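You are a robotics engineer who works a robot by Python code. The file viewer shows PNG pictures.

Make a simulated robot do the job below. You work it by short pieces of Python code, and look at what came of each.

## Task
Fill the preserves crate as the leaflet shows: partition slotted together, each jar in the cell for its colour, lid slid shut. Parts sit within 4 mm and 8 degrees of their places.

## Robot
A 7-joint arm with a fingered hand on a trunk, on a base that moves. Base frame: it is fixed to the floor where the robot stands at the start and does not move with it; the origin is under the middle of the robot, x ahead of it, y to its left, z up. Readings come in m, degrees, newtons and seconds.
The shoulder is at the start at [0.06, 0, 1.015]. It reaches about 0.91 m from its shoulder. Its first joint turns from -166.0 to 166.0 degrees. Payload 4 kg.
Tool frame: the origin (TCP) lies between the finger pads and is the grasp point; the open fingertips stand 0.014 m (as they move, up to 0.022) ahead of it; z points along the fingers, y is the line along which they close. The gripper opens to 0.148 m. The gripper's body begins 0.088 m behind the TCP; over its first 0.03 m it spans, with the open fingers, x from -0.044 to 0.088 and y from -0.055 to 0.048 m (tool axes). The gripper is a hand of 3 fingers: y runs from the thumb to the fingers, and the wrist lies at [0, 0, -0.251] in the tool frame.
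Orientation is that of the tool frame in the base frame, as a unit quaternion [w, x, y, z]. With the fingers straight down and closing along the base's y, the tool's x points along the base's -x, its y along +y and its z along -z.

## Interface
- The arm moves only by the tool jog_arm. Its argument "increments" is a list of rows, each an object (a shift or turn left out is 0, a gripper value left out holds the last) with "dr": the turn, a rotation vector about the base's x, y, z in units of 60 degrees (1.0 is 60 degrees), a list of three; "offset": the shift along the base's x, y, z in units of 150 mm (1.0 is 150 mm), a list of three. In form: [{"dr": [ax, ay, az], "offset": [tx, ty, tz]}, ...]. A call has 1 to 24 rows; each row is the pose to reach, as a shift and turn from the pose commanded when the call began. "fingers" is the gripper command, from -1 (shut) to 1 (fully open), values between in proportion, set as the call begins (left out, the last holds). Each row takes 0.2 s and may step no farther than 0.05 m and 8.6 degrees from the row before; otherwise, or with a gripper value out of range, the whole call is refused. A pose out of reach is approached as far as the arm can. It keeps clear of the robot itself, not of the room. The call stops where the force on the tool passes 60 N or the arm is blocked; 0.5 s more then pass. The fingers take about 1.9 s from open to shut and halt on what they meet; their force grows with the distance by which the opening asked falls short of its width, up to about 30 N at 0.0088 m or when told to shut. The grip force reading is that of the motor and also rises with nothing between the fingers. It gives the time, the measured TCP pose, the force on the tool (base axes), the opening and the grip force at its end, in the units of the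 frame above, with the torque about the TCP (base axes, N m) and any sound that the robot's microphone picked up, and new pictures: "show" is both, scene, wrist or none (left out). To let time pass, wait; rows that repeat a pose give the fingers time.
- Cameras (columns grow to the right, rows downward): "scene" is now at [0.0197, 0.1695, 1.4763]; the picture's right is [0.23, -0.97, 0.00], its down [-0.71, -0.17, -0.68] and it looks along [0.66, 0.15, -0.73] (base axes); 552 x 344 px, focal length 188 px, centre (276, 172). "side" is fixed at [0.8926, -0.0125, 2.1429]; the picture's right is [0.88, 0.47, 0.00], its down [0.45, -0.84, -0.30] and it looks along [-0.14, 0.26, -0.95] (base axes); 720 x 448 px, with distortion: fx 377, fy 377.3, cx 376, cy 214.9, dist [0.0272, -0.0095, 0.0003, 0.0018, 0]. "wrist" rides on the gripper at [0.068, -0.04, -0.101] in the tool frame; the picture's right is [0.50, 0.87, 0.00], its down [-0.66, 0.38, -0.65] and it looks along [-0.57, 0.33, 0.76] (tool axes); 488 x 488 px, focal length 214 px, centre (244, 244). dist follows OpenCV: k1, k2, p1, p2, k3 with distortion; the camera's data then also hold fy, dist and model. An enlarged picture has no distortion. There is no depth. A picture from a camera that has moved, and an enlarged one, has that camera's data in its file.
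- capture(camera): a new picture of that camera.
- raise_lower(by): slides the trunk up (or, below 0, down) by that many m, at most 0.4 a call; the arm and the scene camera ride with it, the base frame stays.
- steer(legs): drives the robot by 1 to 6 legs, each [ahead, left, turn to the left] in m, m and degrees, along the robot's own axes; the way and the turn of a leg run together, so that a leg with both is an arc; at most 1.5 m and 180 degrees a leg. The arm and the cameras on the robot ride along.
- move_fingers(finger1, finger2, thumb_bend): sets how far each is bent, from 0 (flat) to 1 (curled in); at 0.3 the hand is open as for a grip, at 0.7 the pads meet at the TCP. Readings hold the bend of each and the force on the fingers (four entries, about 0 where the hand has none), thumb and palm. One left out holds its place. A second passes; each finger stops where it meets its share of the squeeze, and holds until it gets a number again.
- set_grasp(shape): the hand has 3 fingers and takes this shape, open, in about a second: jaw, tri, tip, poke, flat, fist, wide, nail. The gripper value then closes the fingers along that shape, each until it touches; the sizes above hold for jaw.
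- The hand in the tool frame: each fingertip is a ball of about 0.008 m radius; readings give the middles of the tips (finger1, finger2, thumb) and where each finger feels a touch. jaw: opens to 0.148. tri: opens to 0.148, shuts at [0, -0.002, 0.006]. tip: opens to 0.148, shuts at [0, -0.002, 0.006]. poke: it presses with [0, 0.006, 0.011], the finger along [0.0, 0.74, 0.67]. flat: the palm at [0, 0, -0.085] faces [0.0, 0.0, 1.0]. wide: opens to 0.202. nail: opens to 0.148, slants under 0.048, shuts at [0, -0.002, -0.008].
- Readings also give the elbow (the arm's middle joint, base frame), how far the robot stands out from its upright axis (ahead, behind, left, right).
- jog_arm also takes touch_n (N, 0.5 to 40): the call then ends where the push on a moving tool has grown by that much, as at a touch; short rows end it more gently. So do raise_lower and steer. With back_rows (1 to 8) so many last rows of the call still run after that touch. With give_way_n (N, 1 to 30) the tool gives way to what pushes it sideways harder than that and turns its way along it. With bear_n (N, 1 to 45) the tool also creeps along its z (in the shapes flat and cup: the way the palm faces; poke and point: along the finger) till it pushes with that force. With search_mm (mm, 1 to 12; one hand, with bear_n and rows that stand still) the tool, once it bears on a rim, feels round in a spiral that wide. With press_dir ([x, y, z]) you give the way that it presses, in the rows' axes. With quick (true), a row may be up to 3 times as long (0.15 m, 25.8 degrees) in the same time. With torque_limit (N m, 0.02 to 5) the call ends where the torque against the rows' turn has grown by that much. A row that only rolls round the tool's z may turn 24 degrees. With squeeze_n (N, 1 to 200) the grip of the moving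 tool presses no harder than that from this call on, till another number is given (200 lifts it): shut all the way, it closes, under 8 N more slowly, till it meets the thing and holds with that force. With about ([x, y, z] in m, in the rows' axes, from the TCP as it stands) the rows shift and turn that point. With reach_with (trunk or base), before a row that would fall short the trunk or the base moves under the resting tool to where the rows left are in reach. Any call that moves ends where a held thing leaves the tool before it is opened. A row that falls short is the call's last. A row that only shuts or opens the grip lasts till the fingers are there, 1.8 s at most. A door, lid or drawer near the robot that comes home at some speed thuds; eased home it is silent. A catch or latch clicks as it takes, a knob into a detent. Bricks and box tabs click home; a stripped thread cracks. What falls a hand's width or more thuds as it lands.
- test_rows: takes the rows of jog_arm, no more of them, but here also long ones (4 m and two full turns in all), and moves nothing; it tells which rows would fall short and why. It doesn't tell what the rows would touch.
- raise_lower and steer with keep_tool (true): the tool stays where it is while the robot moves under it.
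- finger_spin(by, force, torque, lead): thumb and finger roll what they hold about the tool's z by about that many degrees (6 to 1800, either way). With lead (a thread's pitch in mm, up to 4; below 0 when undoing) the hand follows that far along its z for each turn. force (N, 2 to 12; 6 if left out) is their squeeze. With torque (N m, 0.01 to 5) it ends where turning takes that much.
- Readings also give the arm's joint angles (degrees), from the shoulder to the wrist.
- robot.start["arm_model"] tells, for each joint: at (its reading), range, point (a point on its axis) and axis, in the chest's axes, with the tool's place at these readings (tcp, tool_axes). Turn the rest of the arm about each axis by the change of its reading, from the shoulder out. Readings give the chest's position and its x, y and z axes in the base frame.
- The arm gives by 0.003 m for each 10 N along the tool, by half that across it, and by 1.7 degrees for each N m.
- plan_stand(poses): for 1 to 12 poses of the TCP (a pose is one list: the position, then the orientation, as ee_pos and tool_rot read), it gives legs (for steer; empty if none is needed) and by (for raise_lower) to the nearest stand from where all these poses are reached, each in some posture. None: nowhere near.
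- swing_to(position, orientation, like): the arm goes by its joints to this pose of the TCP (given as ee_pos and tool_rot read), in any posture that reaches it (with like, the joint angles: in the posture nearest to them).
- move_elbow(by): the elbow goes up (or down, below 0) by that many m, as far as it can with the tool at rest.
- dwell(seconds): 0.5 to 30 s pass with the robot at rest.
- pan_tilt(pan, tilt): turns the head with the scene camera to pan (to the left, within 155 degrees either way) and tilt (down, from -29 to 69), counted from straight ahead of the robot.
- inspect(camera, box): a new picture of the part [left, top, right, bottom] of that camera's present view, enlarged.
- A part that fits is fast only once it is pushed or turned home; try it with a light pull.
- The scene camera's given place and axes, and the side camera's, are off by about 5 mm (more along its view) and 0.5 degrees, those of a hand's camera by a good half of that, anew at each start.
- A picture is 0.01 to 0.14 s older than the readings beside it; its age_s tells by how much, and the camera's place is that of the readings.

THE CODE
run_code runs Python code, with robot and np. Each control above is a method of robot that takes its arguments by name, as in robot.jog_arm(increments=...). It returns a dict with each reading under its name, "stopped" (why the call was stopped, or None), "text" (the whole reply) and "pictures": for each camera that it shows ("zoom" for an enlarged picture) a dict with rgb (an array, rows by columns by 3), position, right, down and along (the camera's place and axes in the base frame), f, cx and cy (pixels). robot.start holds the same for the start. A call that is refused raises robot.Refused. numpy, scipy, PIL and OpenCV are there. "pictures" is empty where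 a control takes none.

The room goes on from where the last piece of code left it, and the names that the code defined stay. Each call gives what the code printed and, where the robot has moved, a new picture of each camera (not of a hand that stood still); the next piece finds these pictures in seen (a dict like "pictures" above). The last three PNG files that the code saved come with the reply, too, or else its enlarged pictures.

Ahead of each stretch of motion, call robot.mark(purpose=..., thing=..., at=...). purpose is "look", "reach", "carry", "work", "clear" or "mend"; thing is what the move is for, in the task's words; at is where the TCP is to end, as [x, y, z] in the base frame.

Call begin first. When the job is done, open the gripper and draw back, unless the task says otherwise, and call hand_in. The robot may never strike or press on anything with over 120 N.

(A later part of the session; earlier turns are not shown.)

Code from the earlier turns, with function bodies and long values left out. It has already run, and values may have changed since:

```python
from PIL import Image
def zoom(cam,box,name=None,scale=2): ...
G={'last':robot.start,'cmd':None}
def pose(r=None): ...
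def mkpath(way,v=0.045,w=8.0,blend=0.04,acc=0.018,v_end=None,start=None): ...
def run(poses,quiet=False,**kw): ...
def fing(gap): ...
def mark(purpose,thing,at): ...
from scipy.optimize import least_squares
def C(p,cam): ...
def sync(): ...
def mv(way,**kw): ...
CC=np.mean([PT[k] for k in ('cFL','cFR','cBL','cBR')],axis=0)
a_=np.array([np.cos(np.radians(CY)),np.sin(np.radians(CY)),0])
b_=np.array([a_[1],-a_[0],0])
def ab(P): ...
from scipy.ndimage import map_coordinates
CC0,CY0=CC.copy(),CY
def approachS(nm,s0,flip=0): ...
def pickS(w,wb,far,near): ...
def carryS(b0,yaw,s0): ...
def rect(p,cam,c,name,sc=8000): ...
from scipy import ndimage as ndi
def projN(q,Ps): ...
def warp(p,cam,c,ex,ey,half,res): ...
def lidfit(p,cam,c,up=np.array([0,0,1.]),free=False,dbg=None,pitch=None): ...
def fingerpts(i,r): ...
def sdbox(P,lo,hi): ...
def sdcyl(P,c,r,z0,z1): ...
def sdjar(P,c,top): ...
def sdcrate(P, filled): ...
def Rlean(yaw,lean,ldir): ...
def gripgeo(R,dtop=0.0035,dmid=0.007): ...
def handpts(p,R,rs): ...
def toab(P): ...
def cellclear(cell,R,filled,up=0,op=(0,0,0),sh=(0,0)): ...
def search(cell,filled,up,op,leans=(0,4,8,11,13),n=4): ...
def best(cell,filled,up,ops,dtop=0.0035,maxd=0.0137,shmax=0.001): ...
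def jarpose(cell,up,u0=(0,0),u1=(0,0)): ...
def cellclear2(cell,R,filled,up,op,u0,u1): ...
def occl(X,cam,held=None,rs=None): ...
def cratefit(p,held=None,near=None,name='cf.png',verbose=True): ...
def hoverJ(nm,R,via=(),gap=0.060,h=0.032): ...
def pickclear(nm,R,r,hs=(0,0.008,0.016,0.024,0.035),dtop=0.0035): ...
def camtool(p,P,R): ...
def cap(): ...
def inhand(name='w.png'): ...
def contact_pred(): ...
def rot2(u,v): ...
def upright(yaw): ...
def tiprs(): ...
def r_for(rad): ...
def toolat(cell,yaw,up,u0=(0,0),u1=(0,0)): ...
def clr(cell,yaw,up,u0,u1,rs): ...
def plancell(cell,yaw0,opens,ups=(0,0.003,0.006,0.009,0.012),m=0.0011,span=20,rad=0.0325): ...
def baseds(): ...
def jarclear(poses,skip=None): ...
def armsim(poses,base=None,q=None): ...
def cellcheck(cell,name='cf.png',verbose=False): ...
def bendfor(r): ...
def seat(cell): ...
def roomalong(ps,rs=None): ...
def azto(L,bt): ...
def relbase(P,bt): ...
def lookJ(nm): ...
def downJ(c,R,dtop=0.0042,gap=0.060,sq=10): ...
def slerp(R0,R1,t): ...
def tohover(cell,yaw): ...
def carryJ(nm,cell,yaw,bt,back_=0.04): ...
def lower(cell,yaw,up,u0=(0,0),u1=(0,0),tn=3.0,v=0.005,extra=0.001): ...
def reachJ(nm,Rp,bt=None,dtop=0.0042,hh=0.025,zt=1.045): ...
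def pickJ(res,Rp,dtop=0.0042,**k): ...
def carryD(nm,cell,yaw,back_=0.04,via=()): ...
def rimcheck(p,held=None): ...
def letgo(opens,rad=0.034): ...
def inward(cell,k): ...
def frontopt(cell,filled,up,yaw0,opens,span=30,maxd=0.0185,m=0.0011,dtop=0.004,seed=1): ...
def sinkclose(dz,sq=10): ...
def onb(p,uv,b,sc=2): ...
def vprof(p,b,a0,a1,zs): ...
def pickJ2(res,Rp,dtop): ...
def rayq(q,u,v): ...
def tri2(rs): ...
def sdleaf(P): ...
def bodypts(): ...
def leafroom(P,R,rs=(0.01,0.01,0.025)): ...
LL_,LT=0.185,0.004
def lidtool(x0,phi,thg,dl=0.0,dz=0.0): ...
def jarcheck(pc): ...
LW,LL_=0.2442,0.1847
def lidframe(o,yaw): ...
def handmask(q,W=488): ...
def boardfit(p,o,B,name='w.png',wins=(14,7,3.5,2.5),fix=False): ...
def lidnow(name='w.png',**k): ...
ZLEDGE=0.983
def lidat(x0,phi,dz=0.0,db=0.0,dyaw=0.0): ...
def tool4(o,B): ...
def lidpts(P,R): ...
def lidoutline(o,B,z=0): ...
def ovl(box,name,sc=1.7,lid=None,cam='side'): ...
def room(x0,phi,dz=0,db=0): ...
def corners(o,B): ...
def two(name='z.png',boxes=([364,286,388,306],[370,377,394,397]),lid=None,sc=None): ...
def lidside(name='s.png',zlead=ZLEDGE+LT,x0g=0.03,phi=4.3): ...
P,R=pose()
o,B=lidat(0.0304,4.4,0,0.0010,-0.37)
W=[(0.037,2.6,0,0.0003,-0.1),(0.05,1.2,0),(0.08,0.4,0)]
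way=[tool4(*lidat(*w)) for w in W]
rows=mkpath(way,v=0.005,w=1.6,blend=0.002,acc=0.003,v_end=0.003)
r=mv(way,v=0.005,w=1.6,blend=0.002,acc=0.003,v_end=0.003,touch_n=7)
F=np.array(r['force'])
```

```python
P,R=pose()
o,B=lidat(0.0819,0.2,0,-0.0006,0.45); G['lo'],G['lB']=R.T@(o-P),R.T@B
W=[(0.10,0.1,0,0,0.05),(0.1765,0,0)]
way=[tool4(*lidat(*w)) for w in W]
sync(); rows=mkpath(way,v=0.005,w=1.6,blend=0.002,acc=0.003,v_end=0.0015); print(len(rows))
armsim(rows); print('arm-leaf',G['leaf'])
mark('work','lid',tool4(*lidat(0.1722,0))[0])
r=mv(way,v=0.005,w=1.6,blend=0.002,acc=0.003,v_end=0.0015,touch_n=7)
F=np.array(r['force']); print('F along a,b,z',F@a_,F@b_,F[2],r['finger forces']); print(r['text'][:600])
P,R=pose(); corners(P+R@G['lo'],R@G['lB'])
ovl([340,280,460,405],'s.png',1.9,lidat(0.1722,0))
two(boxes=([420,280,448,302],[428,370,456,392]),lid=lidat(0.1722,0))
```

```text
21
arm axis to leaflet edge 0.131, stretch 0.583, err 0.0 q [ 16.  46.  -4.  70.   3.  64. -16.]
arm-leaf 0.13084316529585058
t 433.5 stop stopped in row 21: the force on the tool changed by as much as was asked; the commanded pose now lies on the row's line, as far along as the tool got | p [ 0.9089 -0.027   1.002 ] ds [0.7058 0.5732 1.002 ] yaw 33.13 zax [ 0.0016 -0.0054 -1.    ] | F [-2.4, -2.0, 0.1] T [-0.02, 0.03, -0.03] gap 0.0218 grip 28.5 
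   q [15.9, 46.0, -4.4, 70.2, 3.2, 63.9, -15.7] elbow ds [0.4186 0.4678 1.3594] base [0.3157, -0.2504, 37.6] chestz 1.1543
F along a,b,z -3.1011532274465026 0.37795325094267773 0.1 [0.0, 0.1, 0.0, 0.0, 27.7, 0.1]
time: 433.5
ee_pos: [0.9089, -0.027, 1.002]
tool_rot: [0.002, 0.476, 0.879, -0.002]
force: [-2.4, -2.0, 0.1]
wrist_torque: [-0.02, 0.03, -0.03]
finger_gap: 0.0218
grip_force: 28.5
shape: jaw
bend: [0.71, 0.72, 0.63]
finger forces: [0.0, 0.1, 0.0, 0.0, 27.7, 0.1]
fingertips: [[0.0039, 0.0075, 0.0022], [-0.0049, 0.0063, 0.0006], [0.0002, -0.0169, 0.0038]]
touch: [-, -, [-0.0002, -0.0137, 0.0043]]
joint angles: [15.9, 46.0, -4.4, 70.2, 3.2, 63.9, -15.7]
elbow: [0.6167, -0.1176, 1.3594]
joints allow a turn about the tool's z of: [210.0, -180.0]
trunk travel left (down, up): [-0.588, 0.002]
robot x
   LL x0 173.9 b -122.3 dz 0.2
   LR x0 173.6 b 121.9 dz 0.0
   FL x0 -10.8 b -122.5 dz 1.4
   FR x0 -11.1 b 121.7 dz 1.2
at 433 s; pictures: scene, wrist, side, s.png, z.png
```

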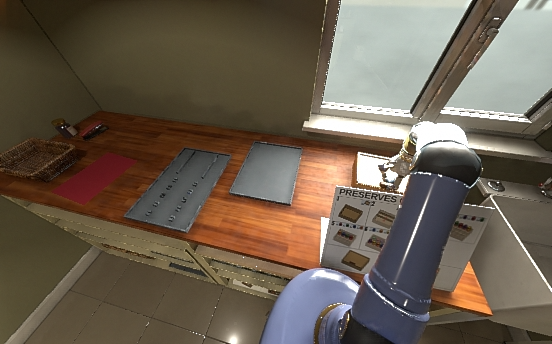

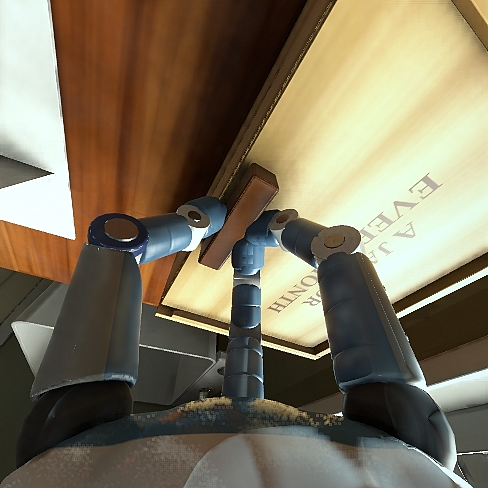

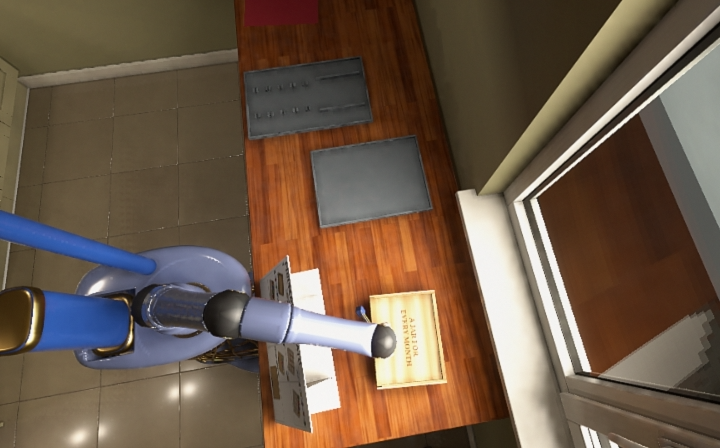

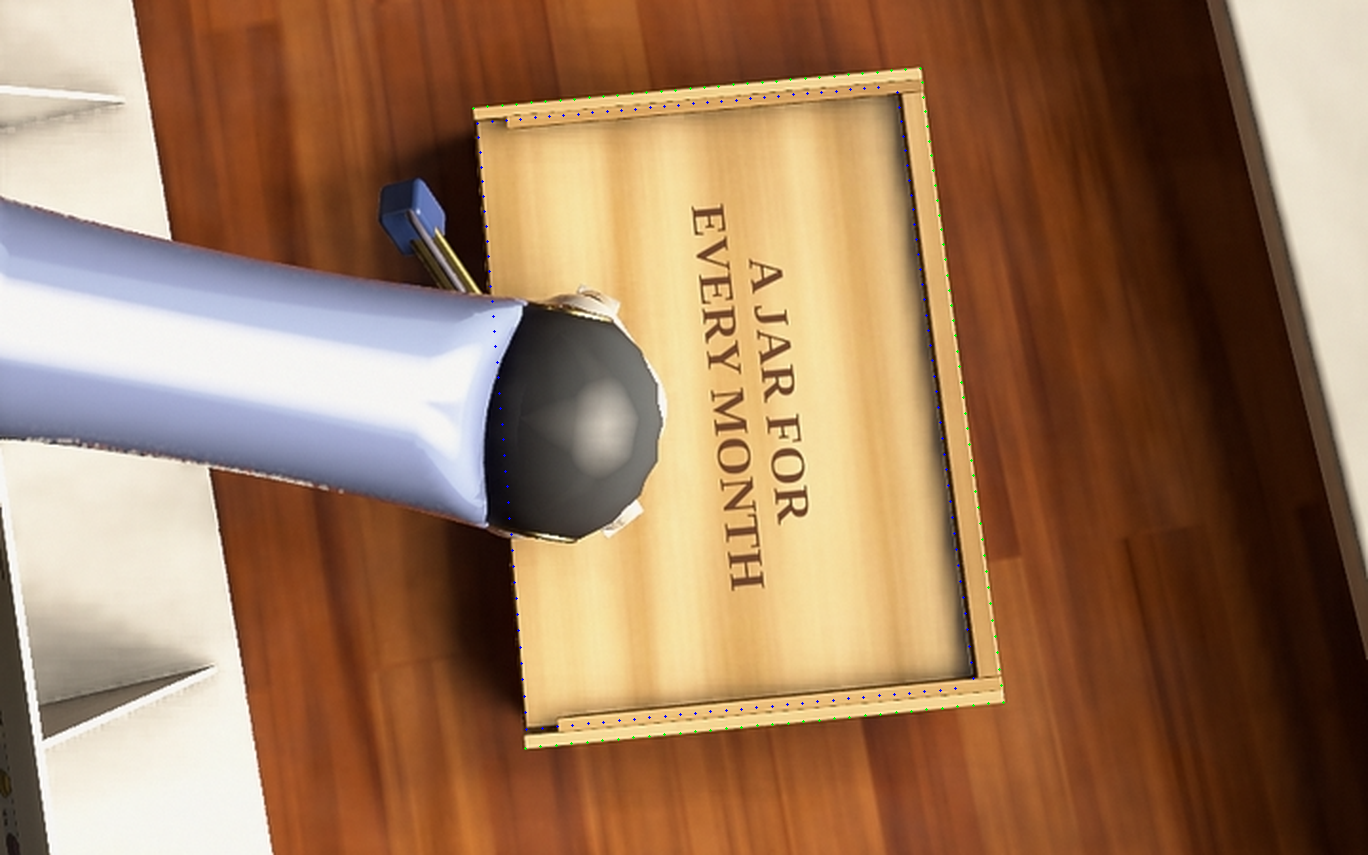

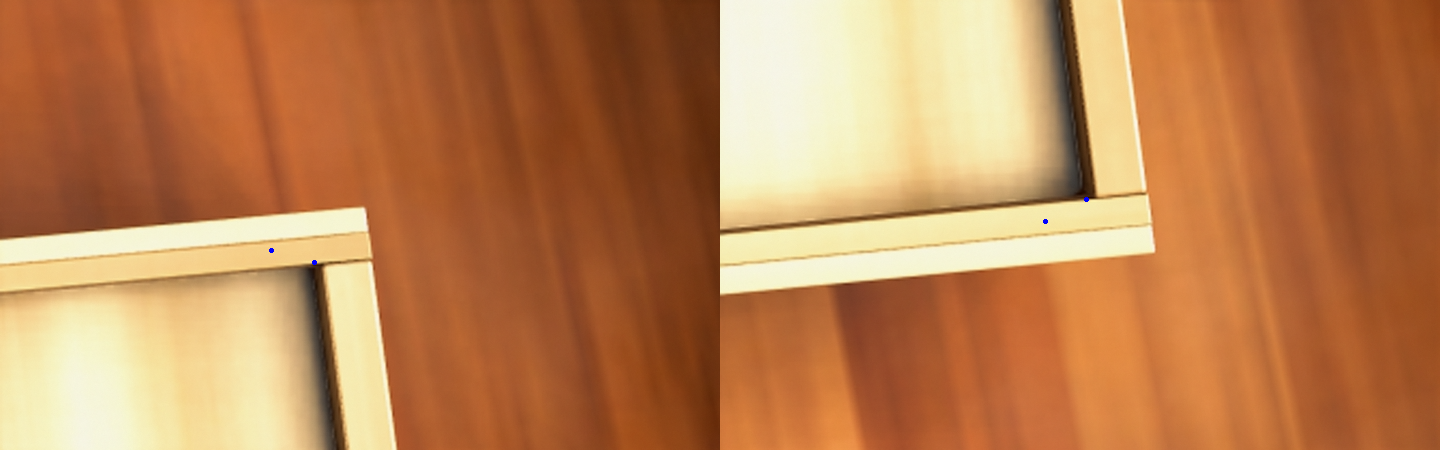

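```python
two(boxes=([364,286,388,306],[370,377,394,397]),lid=lidat(0.1722,0))
pz=zoom('wrist',[140,250,260,350],'w.png',1.5)
pz2=zoom('wrist',[230,0,400,140],'w2.png',1.5)
print(r['text'][600:])
```

```text
, y, heading: [0.3157, -0.2504, 37.6]
stands out: [0.654, 0.332, 0.34, 0.3]
chest position: [0.3194, -0.252, 1.1543]
chest axes: [[0.7908, 0.612, 0.0002], [-0.612, 0.7908, 0.0], [-0.0001, -0.0001, 1.0]]
head pan, tilt: [13.1, 47.2]
stopped in row 21: the force on the tool changed by as much as was asked; the commanded pose now lies on the row's line, as far along as the tool got
at 433 s; pictures: z.png, w.png, w2.png
```

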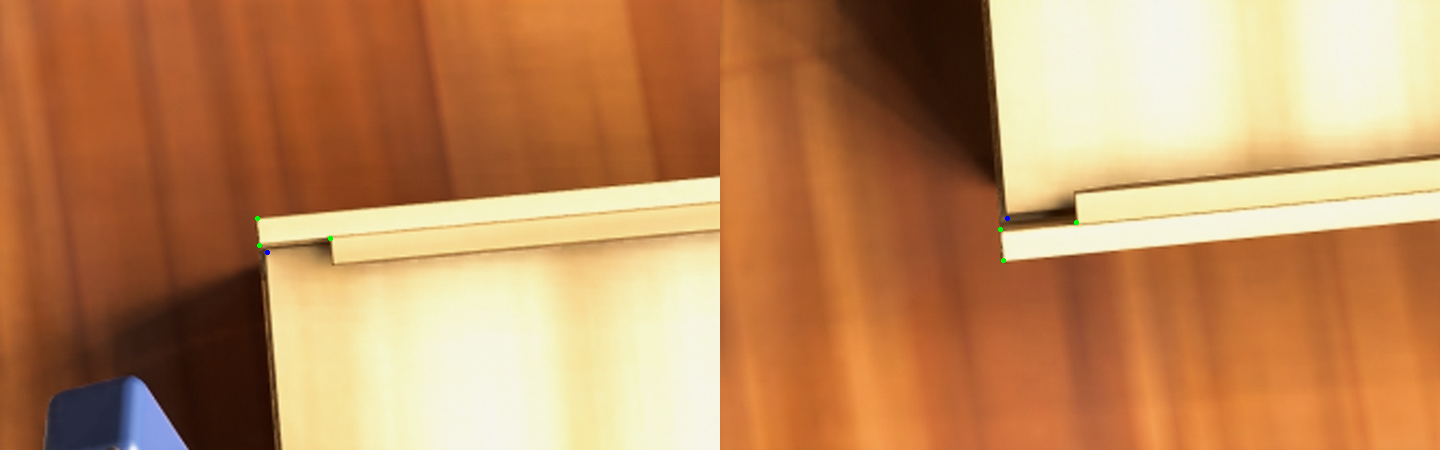

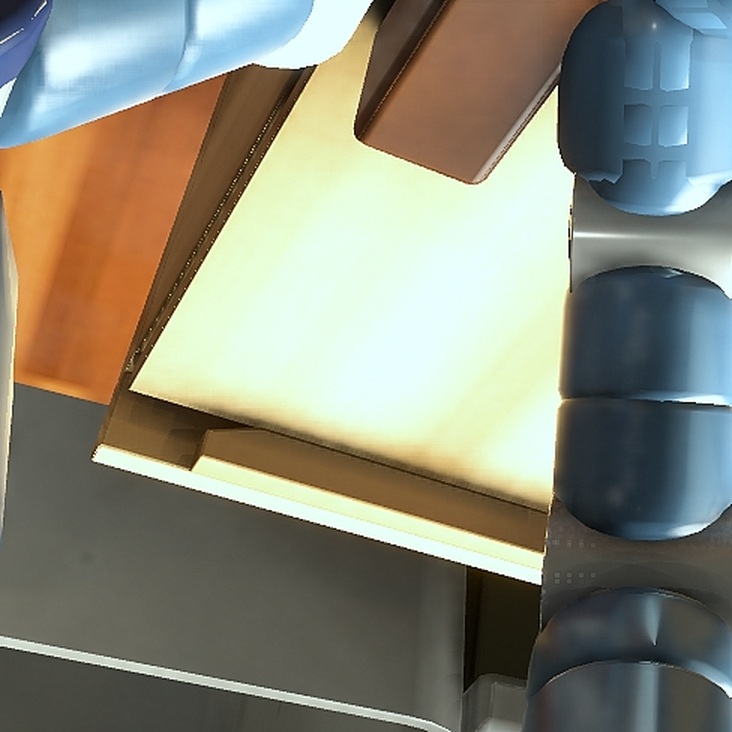

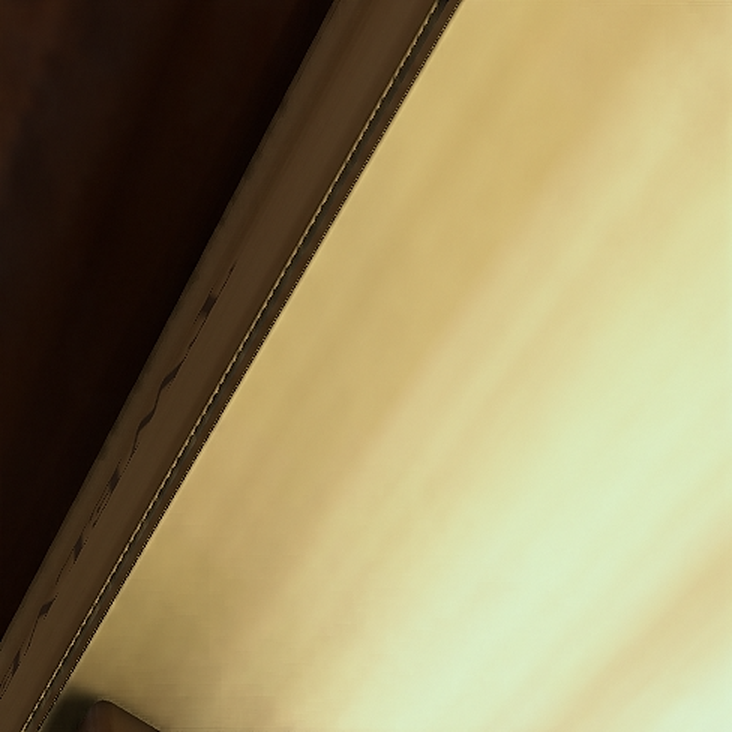

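```python
sync(); P,R=pose(); Z=np.array([0,0,1.])
end=P+Z*0.20-a_*0.03
rows2=mkpath([(P+Z*0.10,R),(end,R)],v=0.035,acc=0.018,start=(P+Z*0.036,R))
armsim(rows2); print(G['leaf'], leafroom(end,R,(0.04,0.04,0.04)))
mark('clear','lid',end)
r=run([(P,R),(P+Z*0.002,R),(P+Z*0.006,R),(P+Z*0.017,R),(P+Z*0.036,R)],fingers=fing(0.038))
print(r['fingertips'],r['finger forces'],r['finger_gap'])
if r['stopped'] is None and max(r['finger forces'])<1:
    r=mv([(P+Z*0.10,R),(end,R)],v=0.035,acc=0.018,fingers=1)
ps=ovl([340,280,460,405],'s.png',1.9,lidat(0.1722,0))
two(boxes=([364,286,388,306],[370,377,394,397]),lid=lidat(0.1722,0))
print('crate from start',np.linalg.norm((CC-CC0)[:2])*1000)
```

```text
arm axis to leaflet edge 0.196, stretch 0.621, err 0.0 q [ 17.  35.  -5.  54.   3.  91. -16.]
0.19592614192427965 {'body': np.float64(0.16373236157190196), 'cam': np.float64(0.1684768088644679), 'flange': np.float64(0.2126397583779686), 'fingers': np.float64(0.11581305564719699), 'wrist': np.float64(0.28022133529004595)}
t 435.8 stop None | p [ 0.9103 -0.0265  1.0376] ds [0.7072 0.5736 1.0376] yaw 33.13 zax [ 0.0026 -0.0037 -1.    ] | F [-0.1, 0.3, 0.1] T [0.04, -0.01, 0.0] gap 0.0376 grip 0.1 
   q [15.9, 43.9, -4.5, 67.2, 3.0, 68.9, -15.7] elbow ds [0.4081 0.4679 1.3719] base [0.3157, -0.2504, 37.6] chestz 1.1542
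[[0.023, 0.0126, 0.0064], [-0.0228, 0.0145, 0.006], [-0.0005, -0.027, 0.005]] [0.0, 0.0, 0.0, 0.1, 0.0, 0.0] 0.0376
t 437.8 stop None | p [ 0.8818 -0.0435  1.1997] ds [0.6743 0.5698 1.1997] yaw 33.13 zax [ 0.0026 -0.0037 -1.    ] | F [-0.6, 0.1, -0.6] T [-0.02, -0.04, 0.01] gap 0.148 grip 0.0 
   q [16.7, 34.4, -4.8, 55.1, 2.4, 90.5, -16.1] elbow ds [0.3722 0.4568 1.4085] base [0.3157, -0.2504, 37.6] chestz 1.1543
crate from start 31.551967659824243
at 438 s; pictures: scene, wrist, side, s.png, z.png
```

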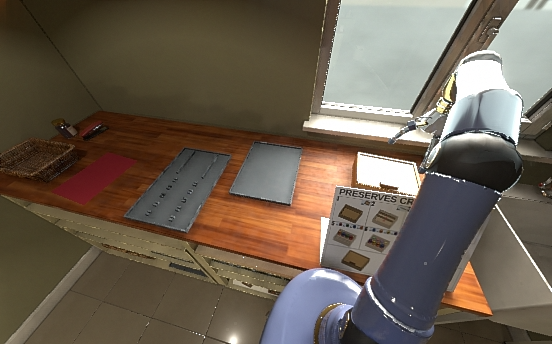

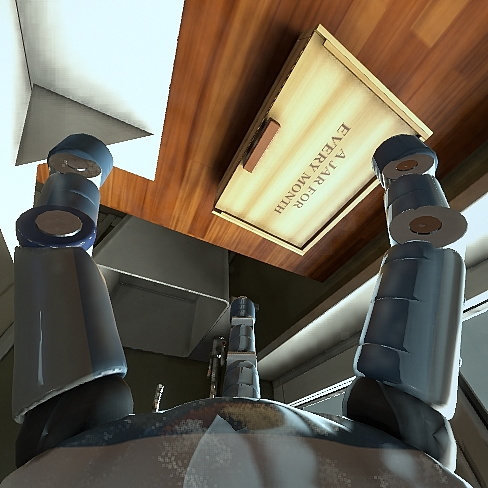

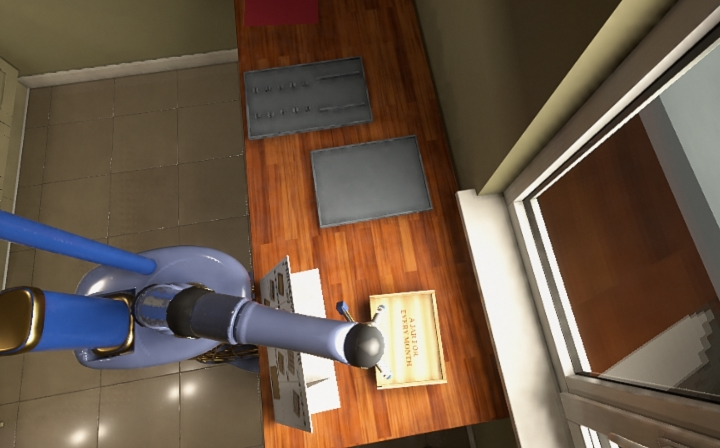

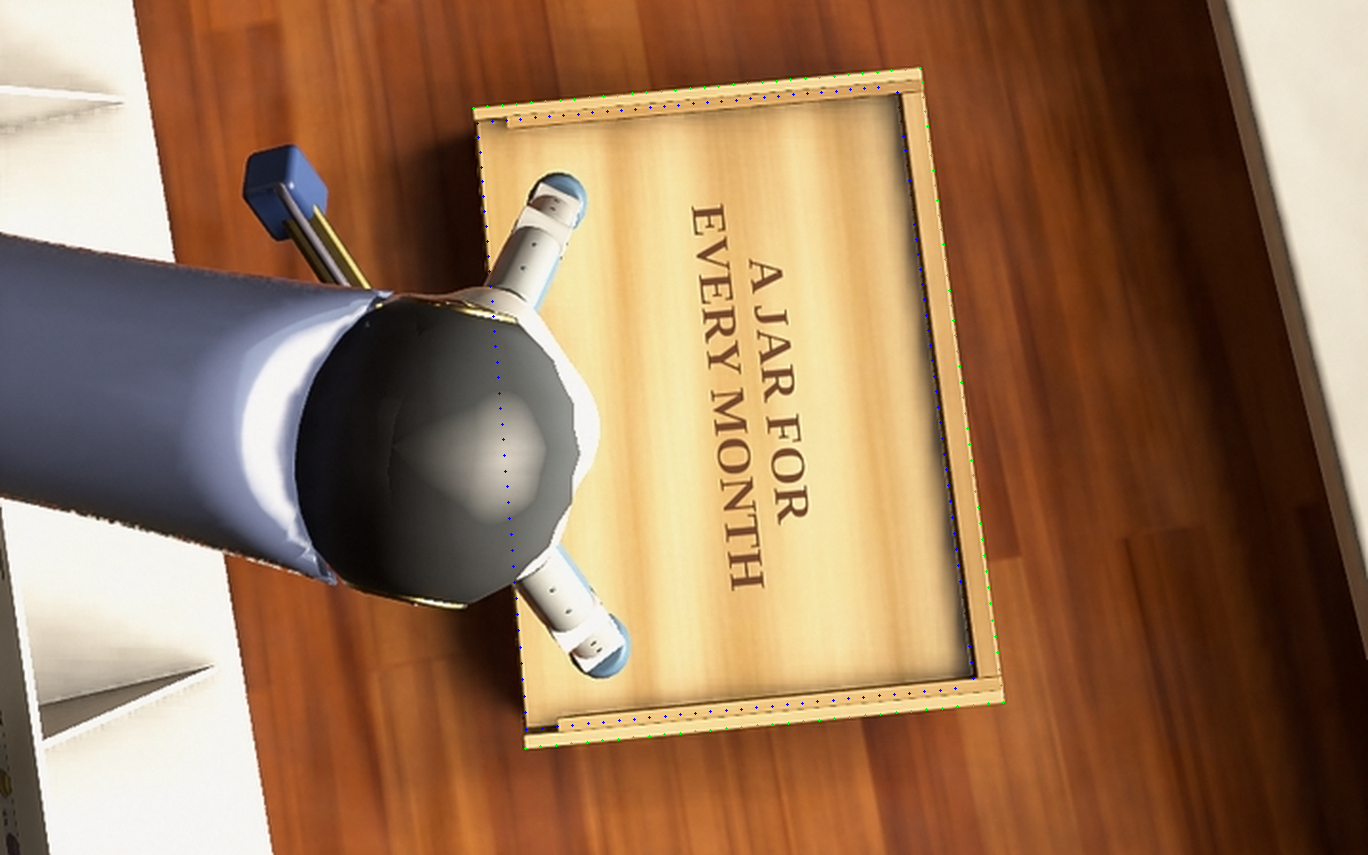

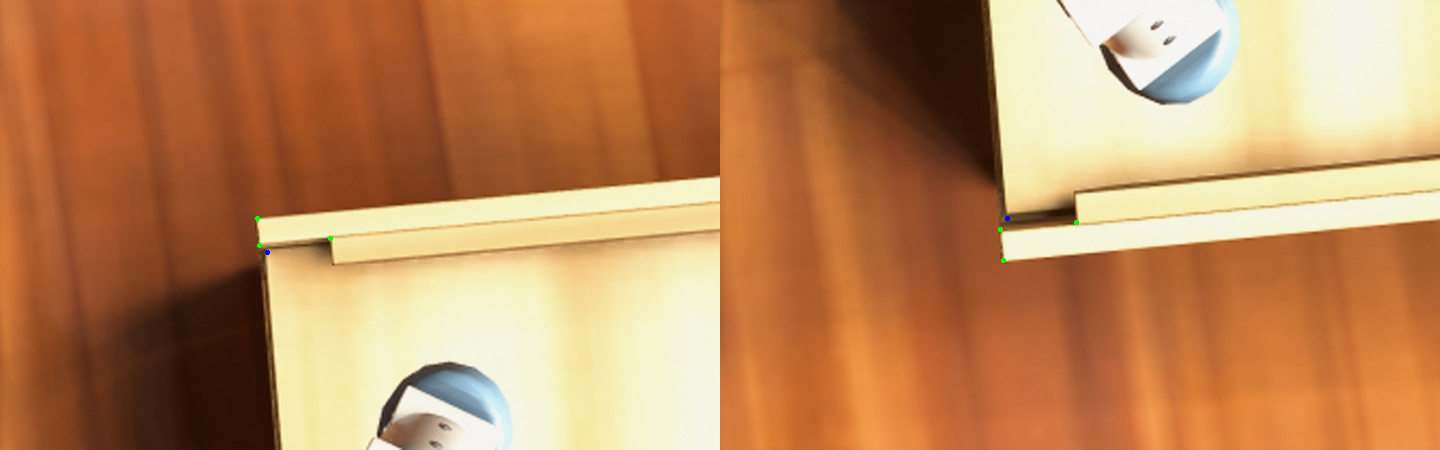

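```python
a0=np.asarray(robot.start['pictures']['side']['rgb']).astype(np.uint8); a1=np.asarray(robot.capture(camera='side')['pictures']['side']['rgb']).astype(np.uint8)
bl=((a0.astype(float)+a1)/2).astype(np.uint8)
cr=lambda a:a[0:448,200:520]
Image.fromarray(np.hstack([cr(a0),cr(a1),cr(bl)])).resize((1728,806),Image.LANCZOS).save('cmp.png')
```

```text
at 438 s; pictures: cmp.png
```

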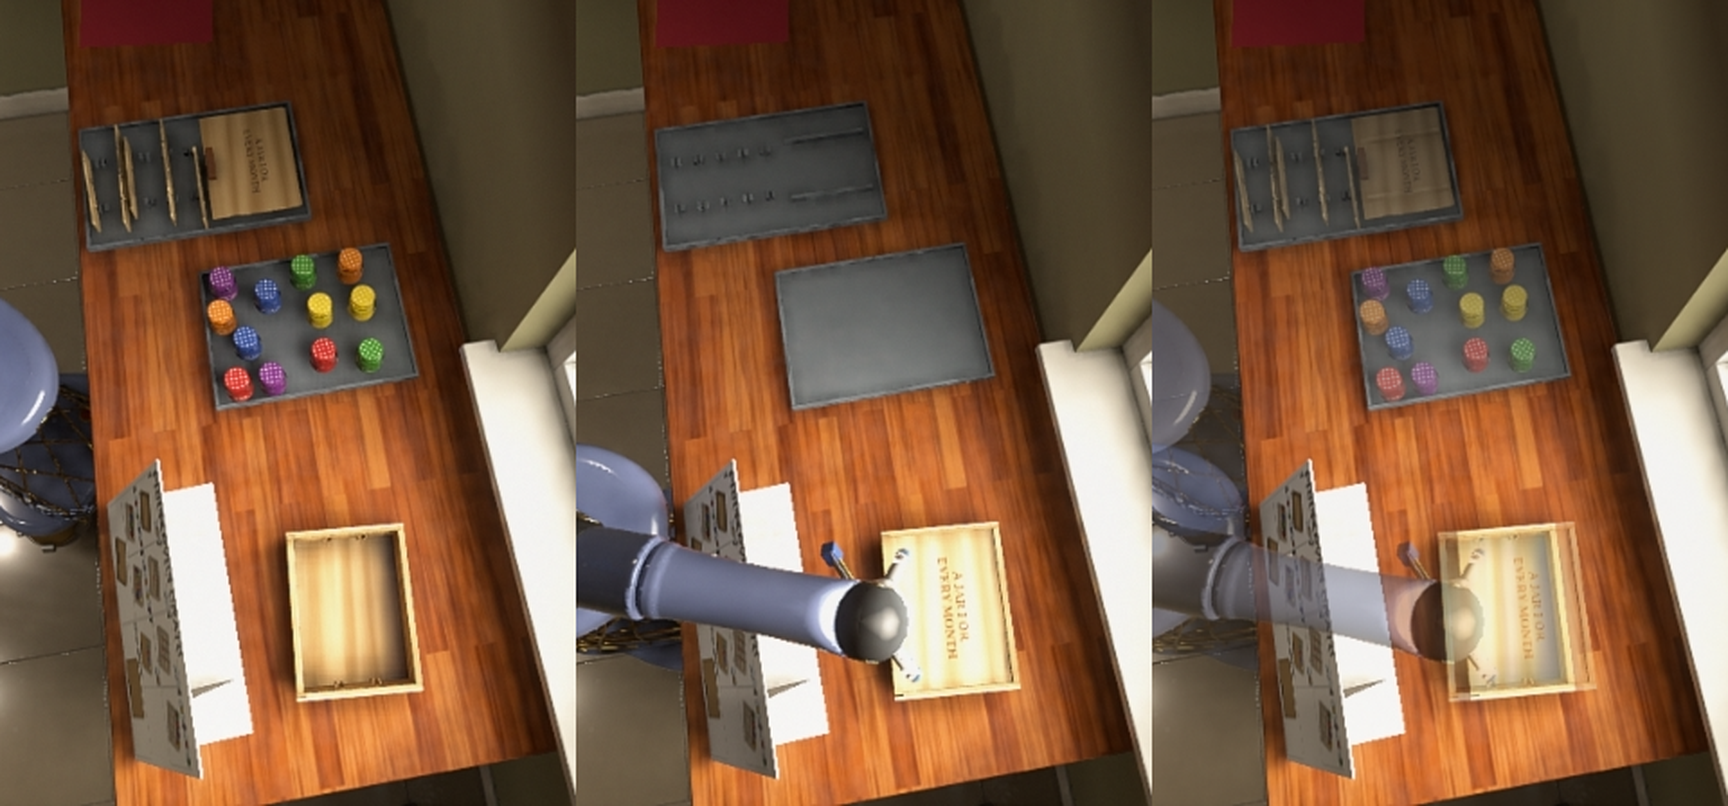

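Request:
hand_in()

```text
Handed in.
```

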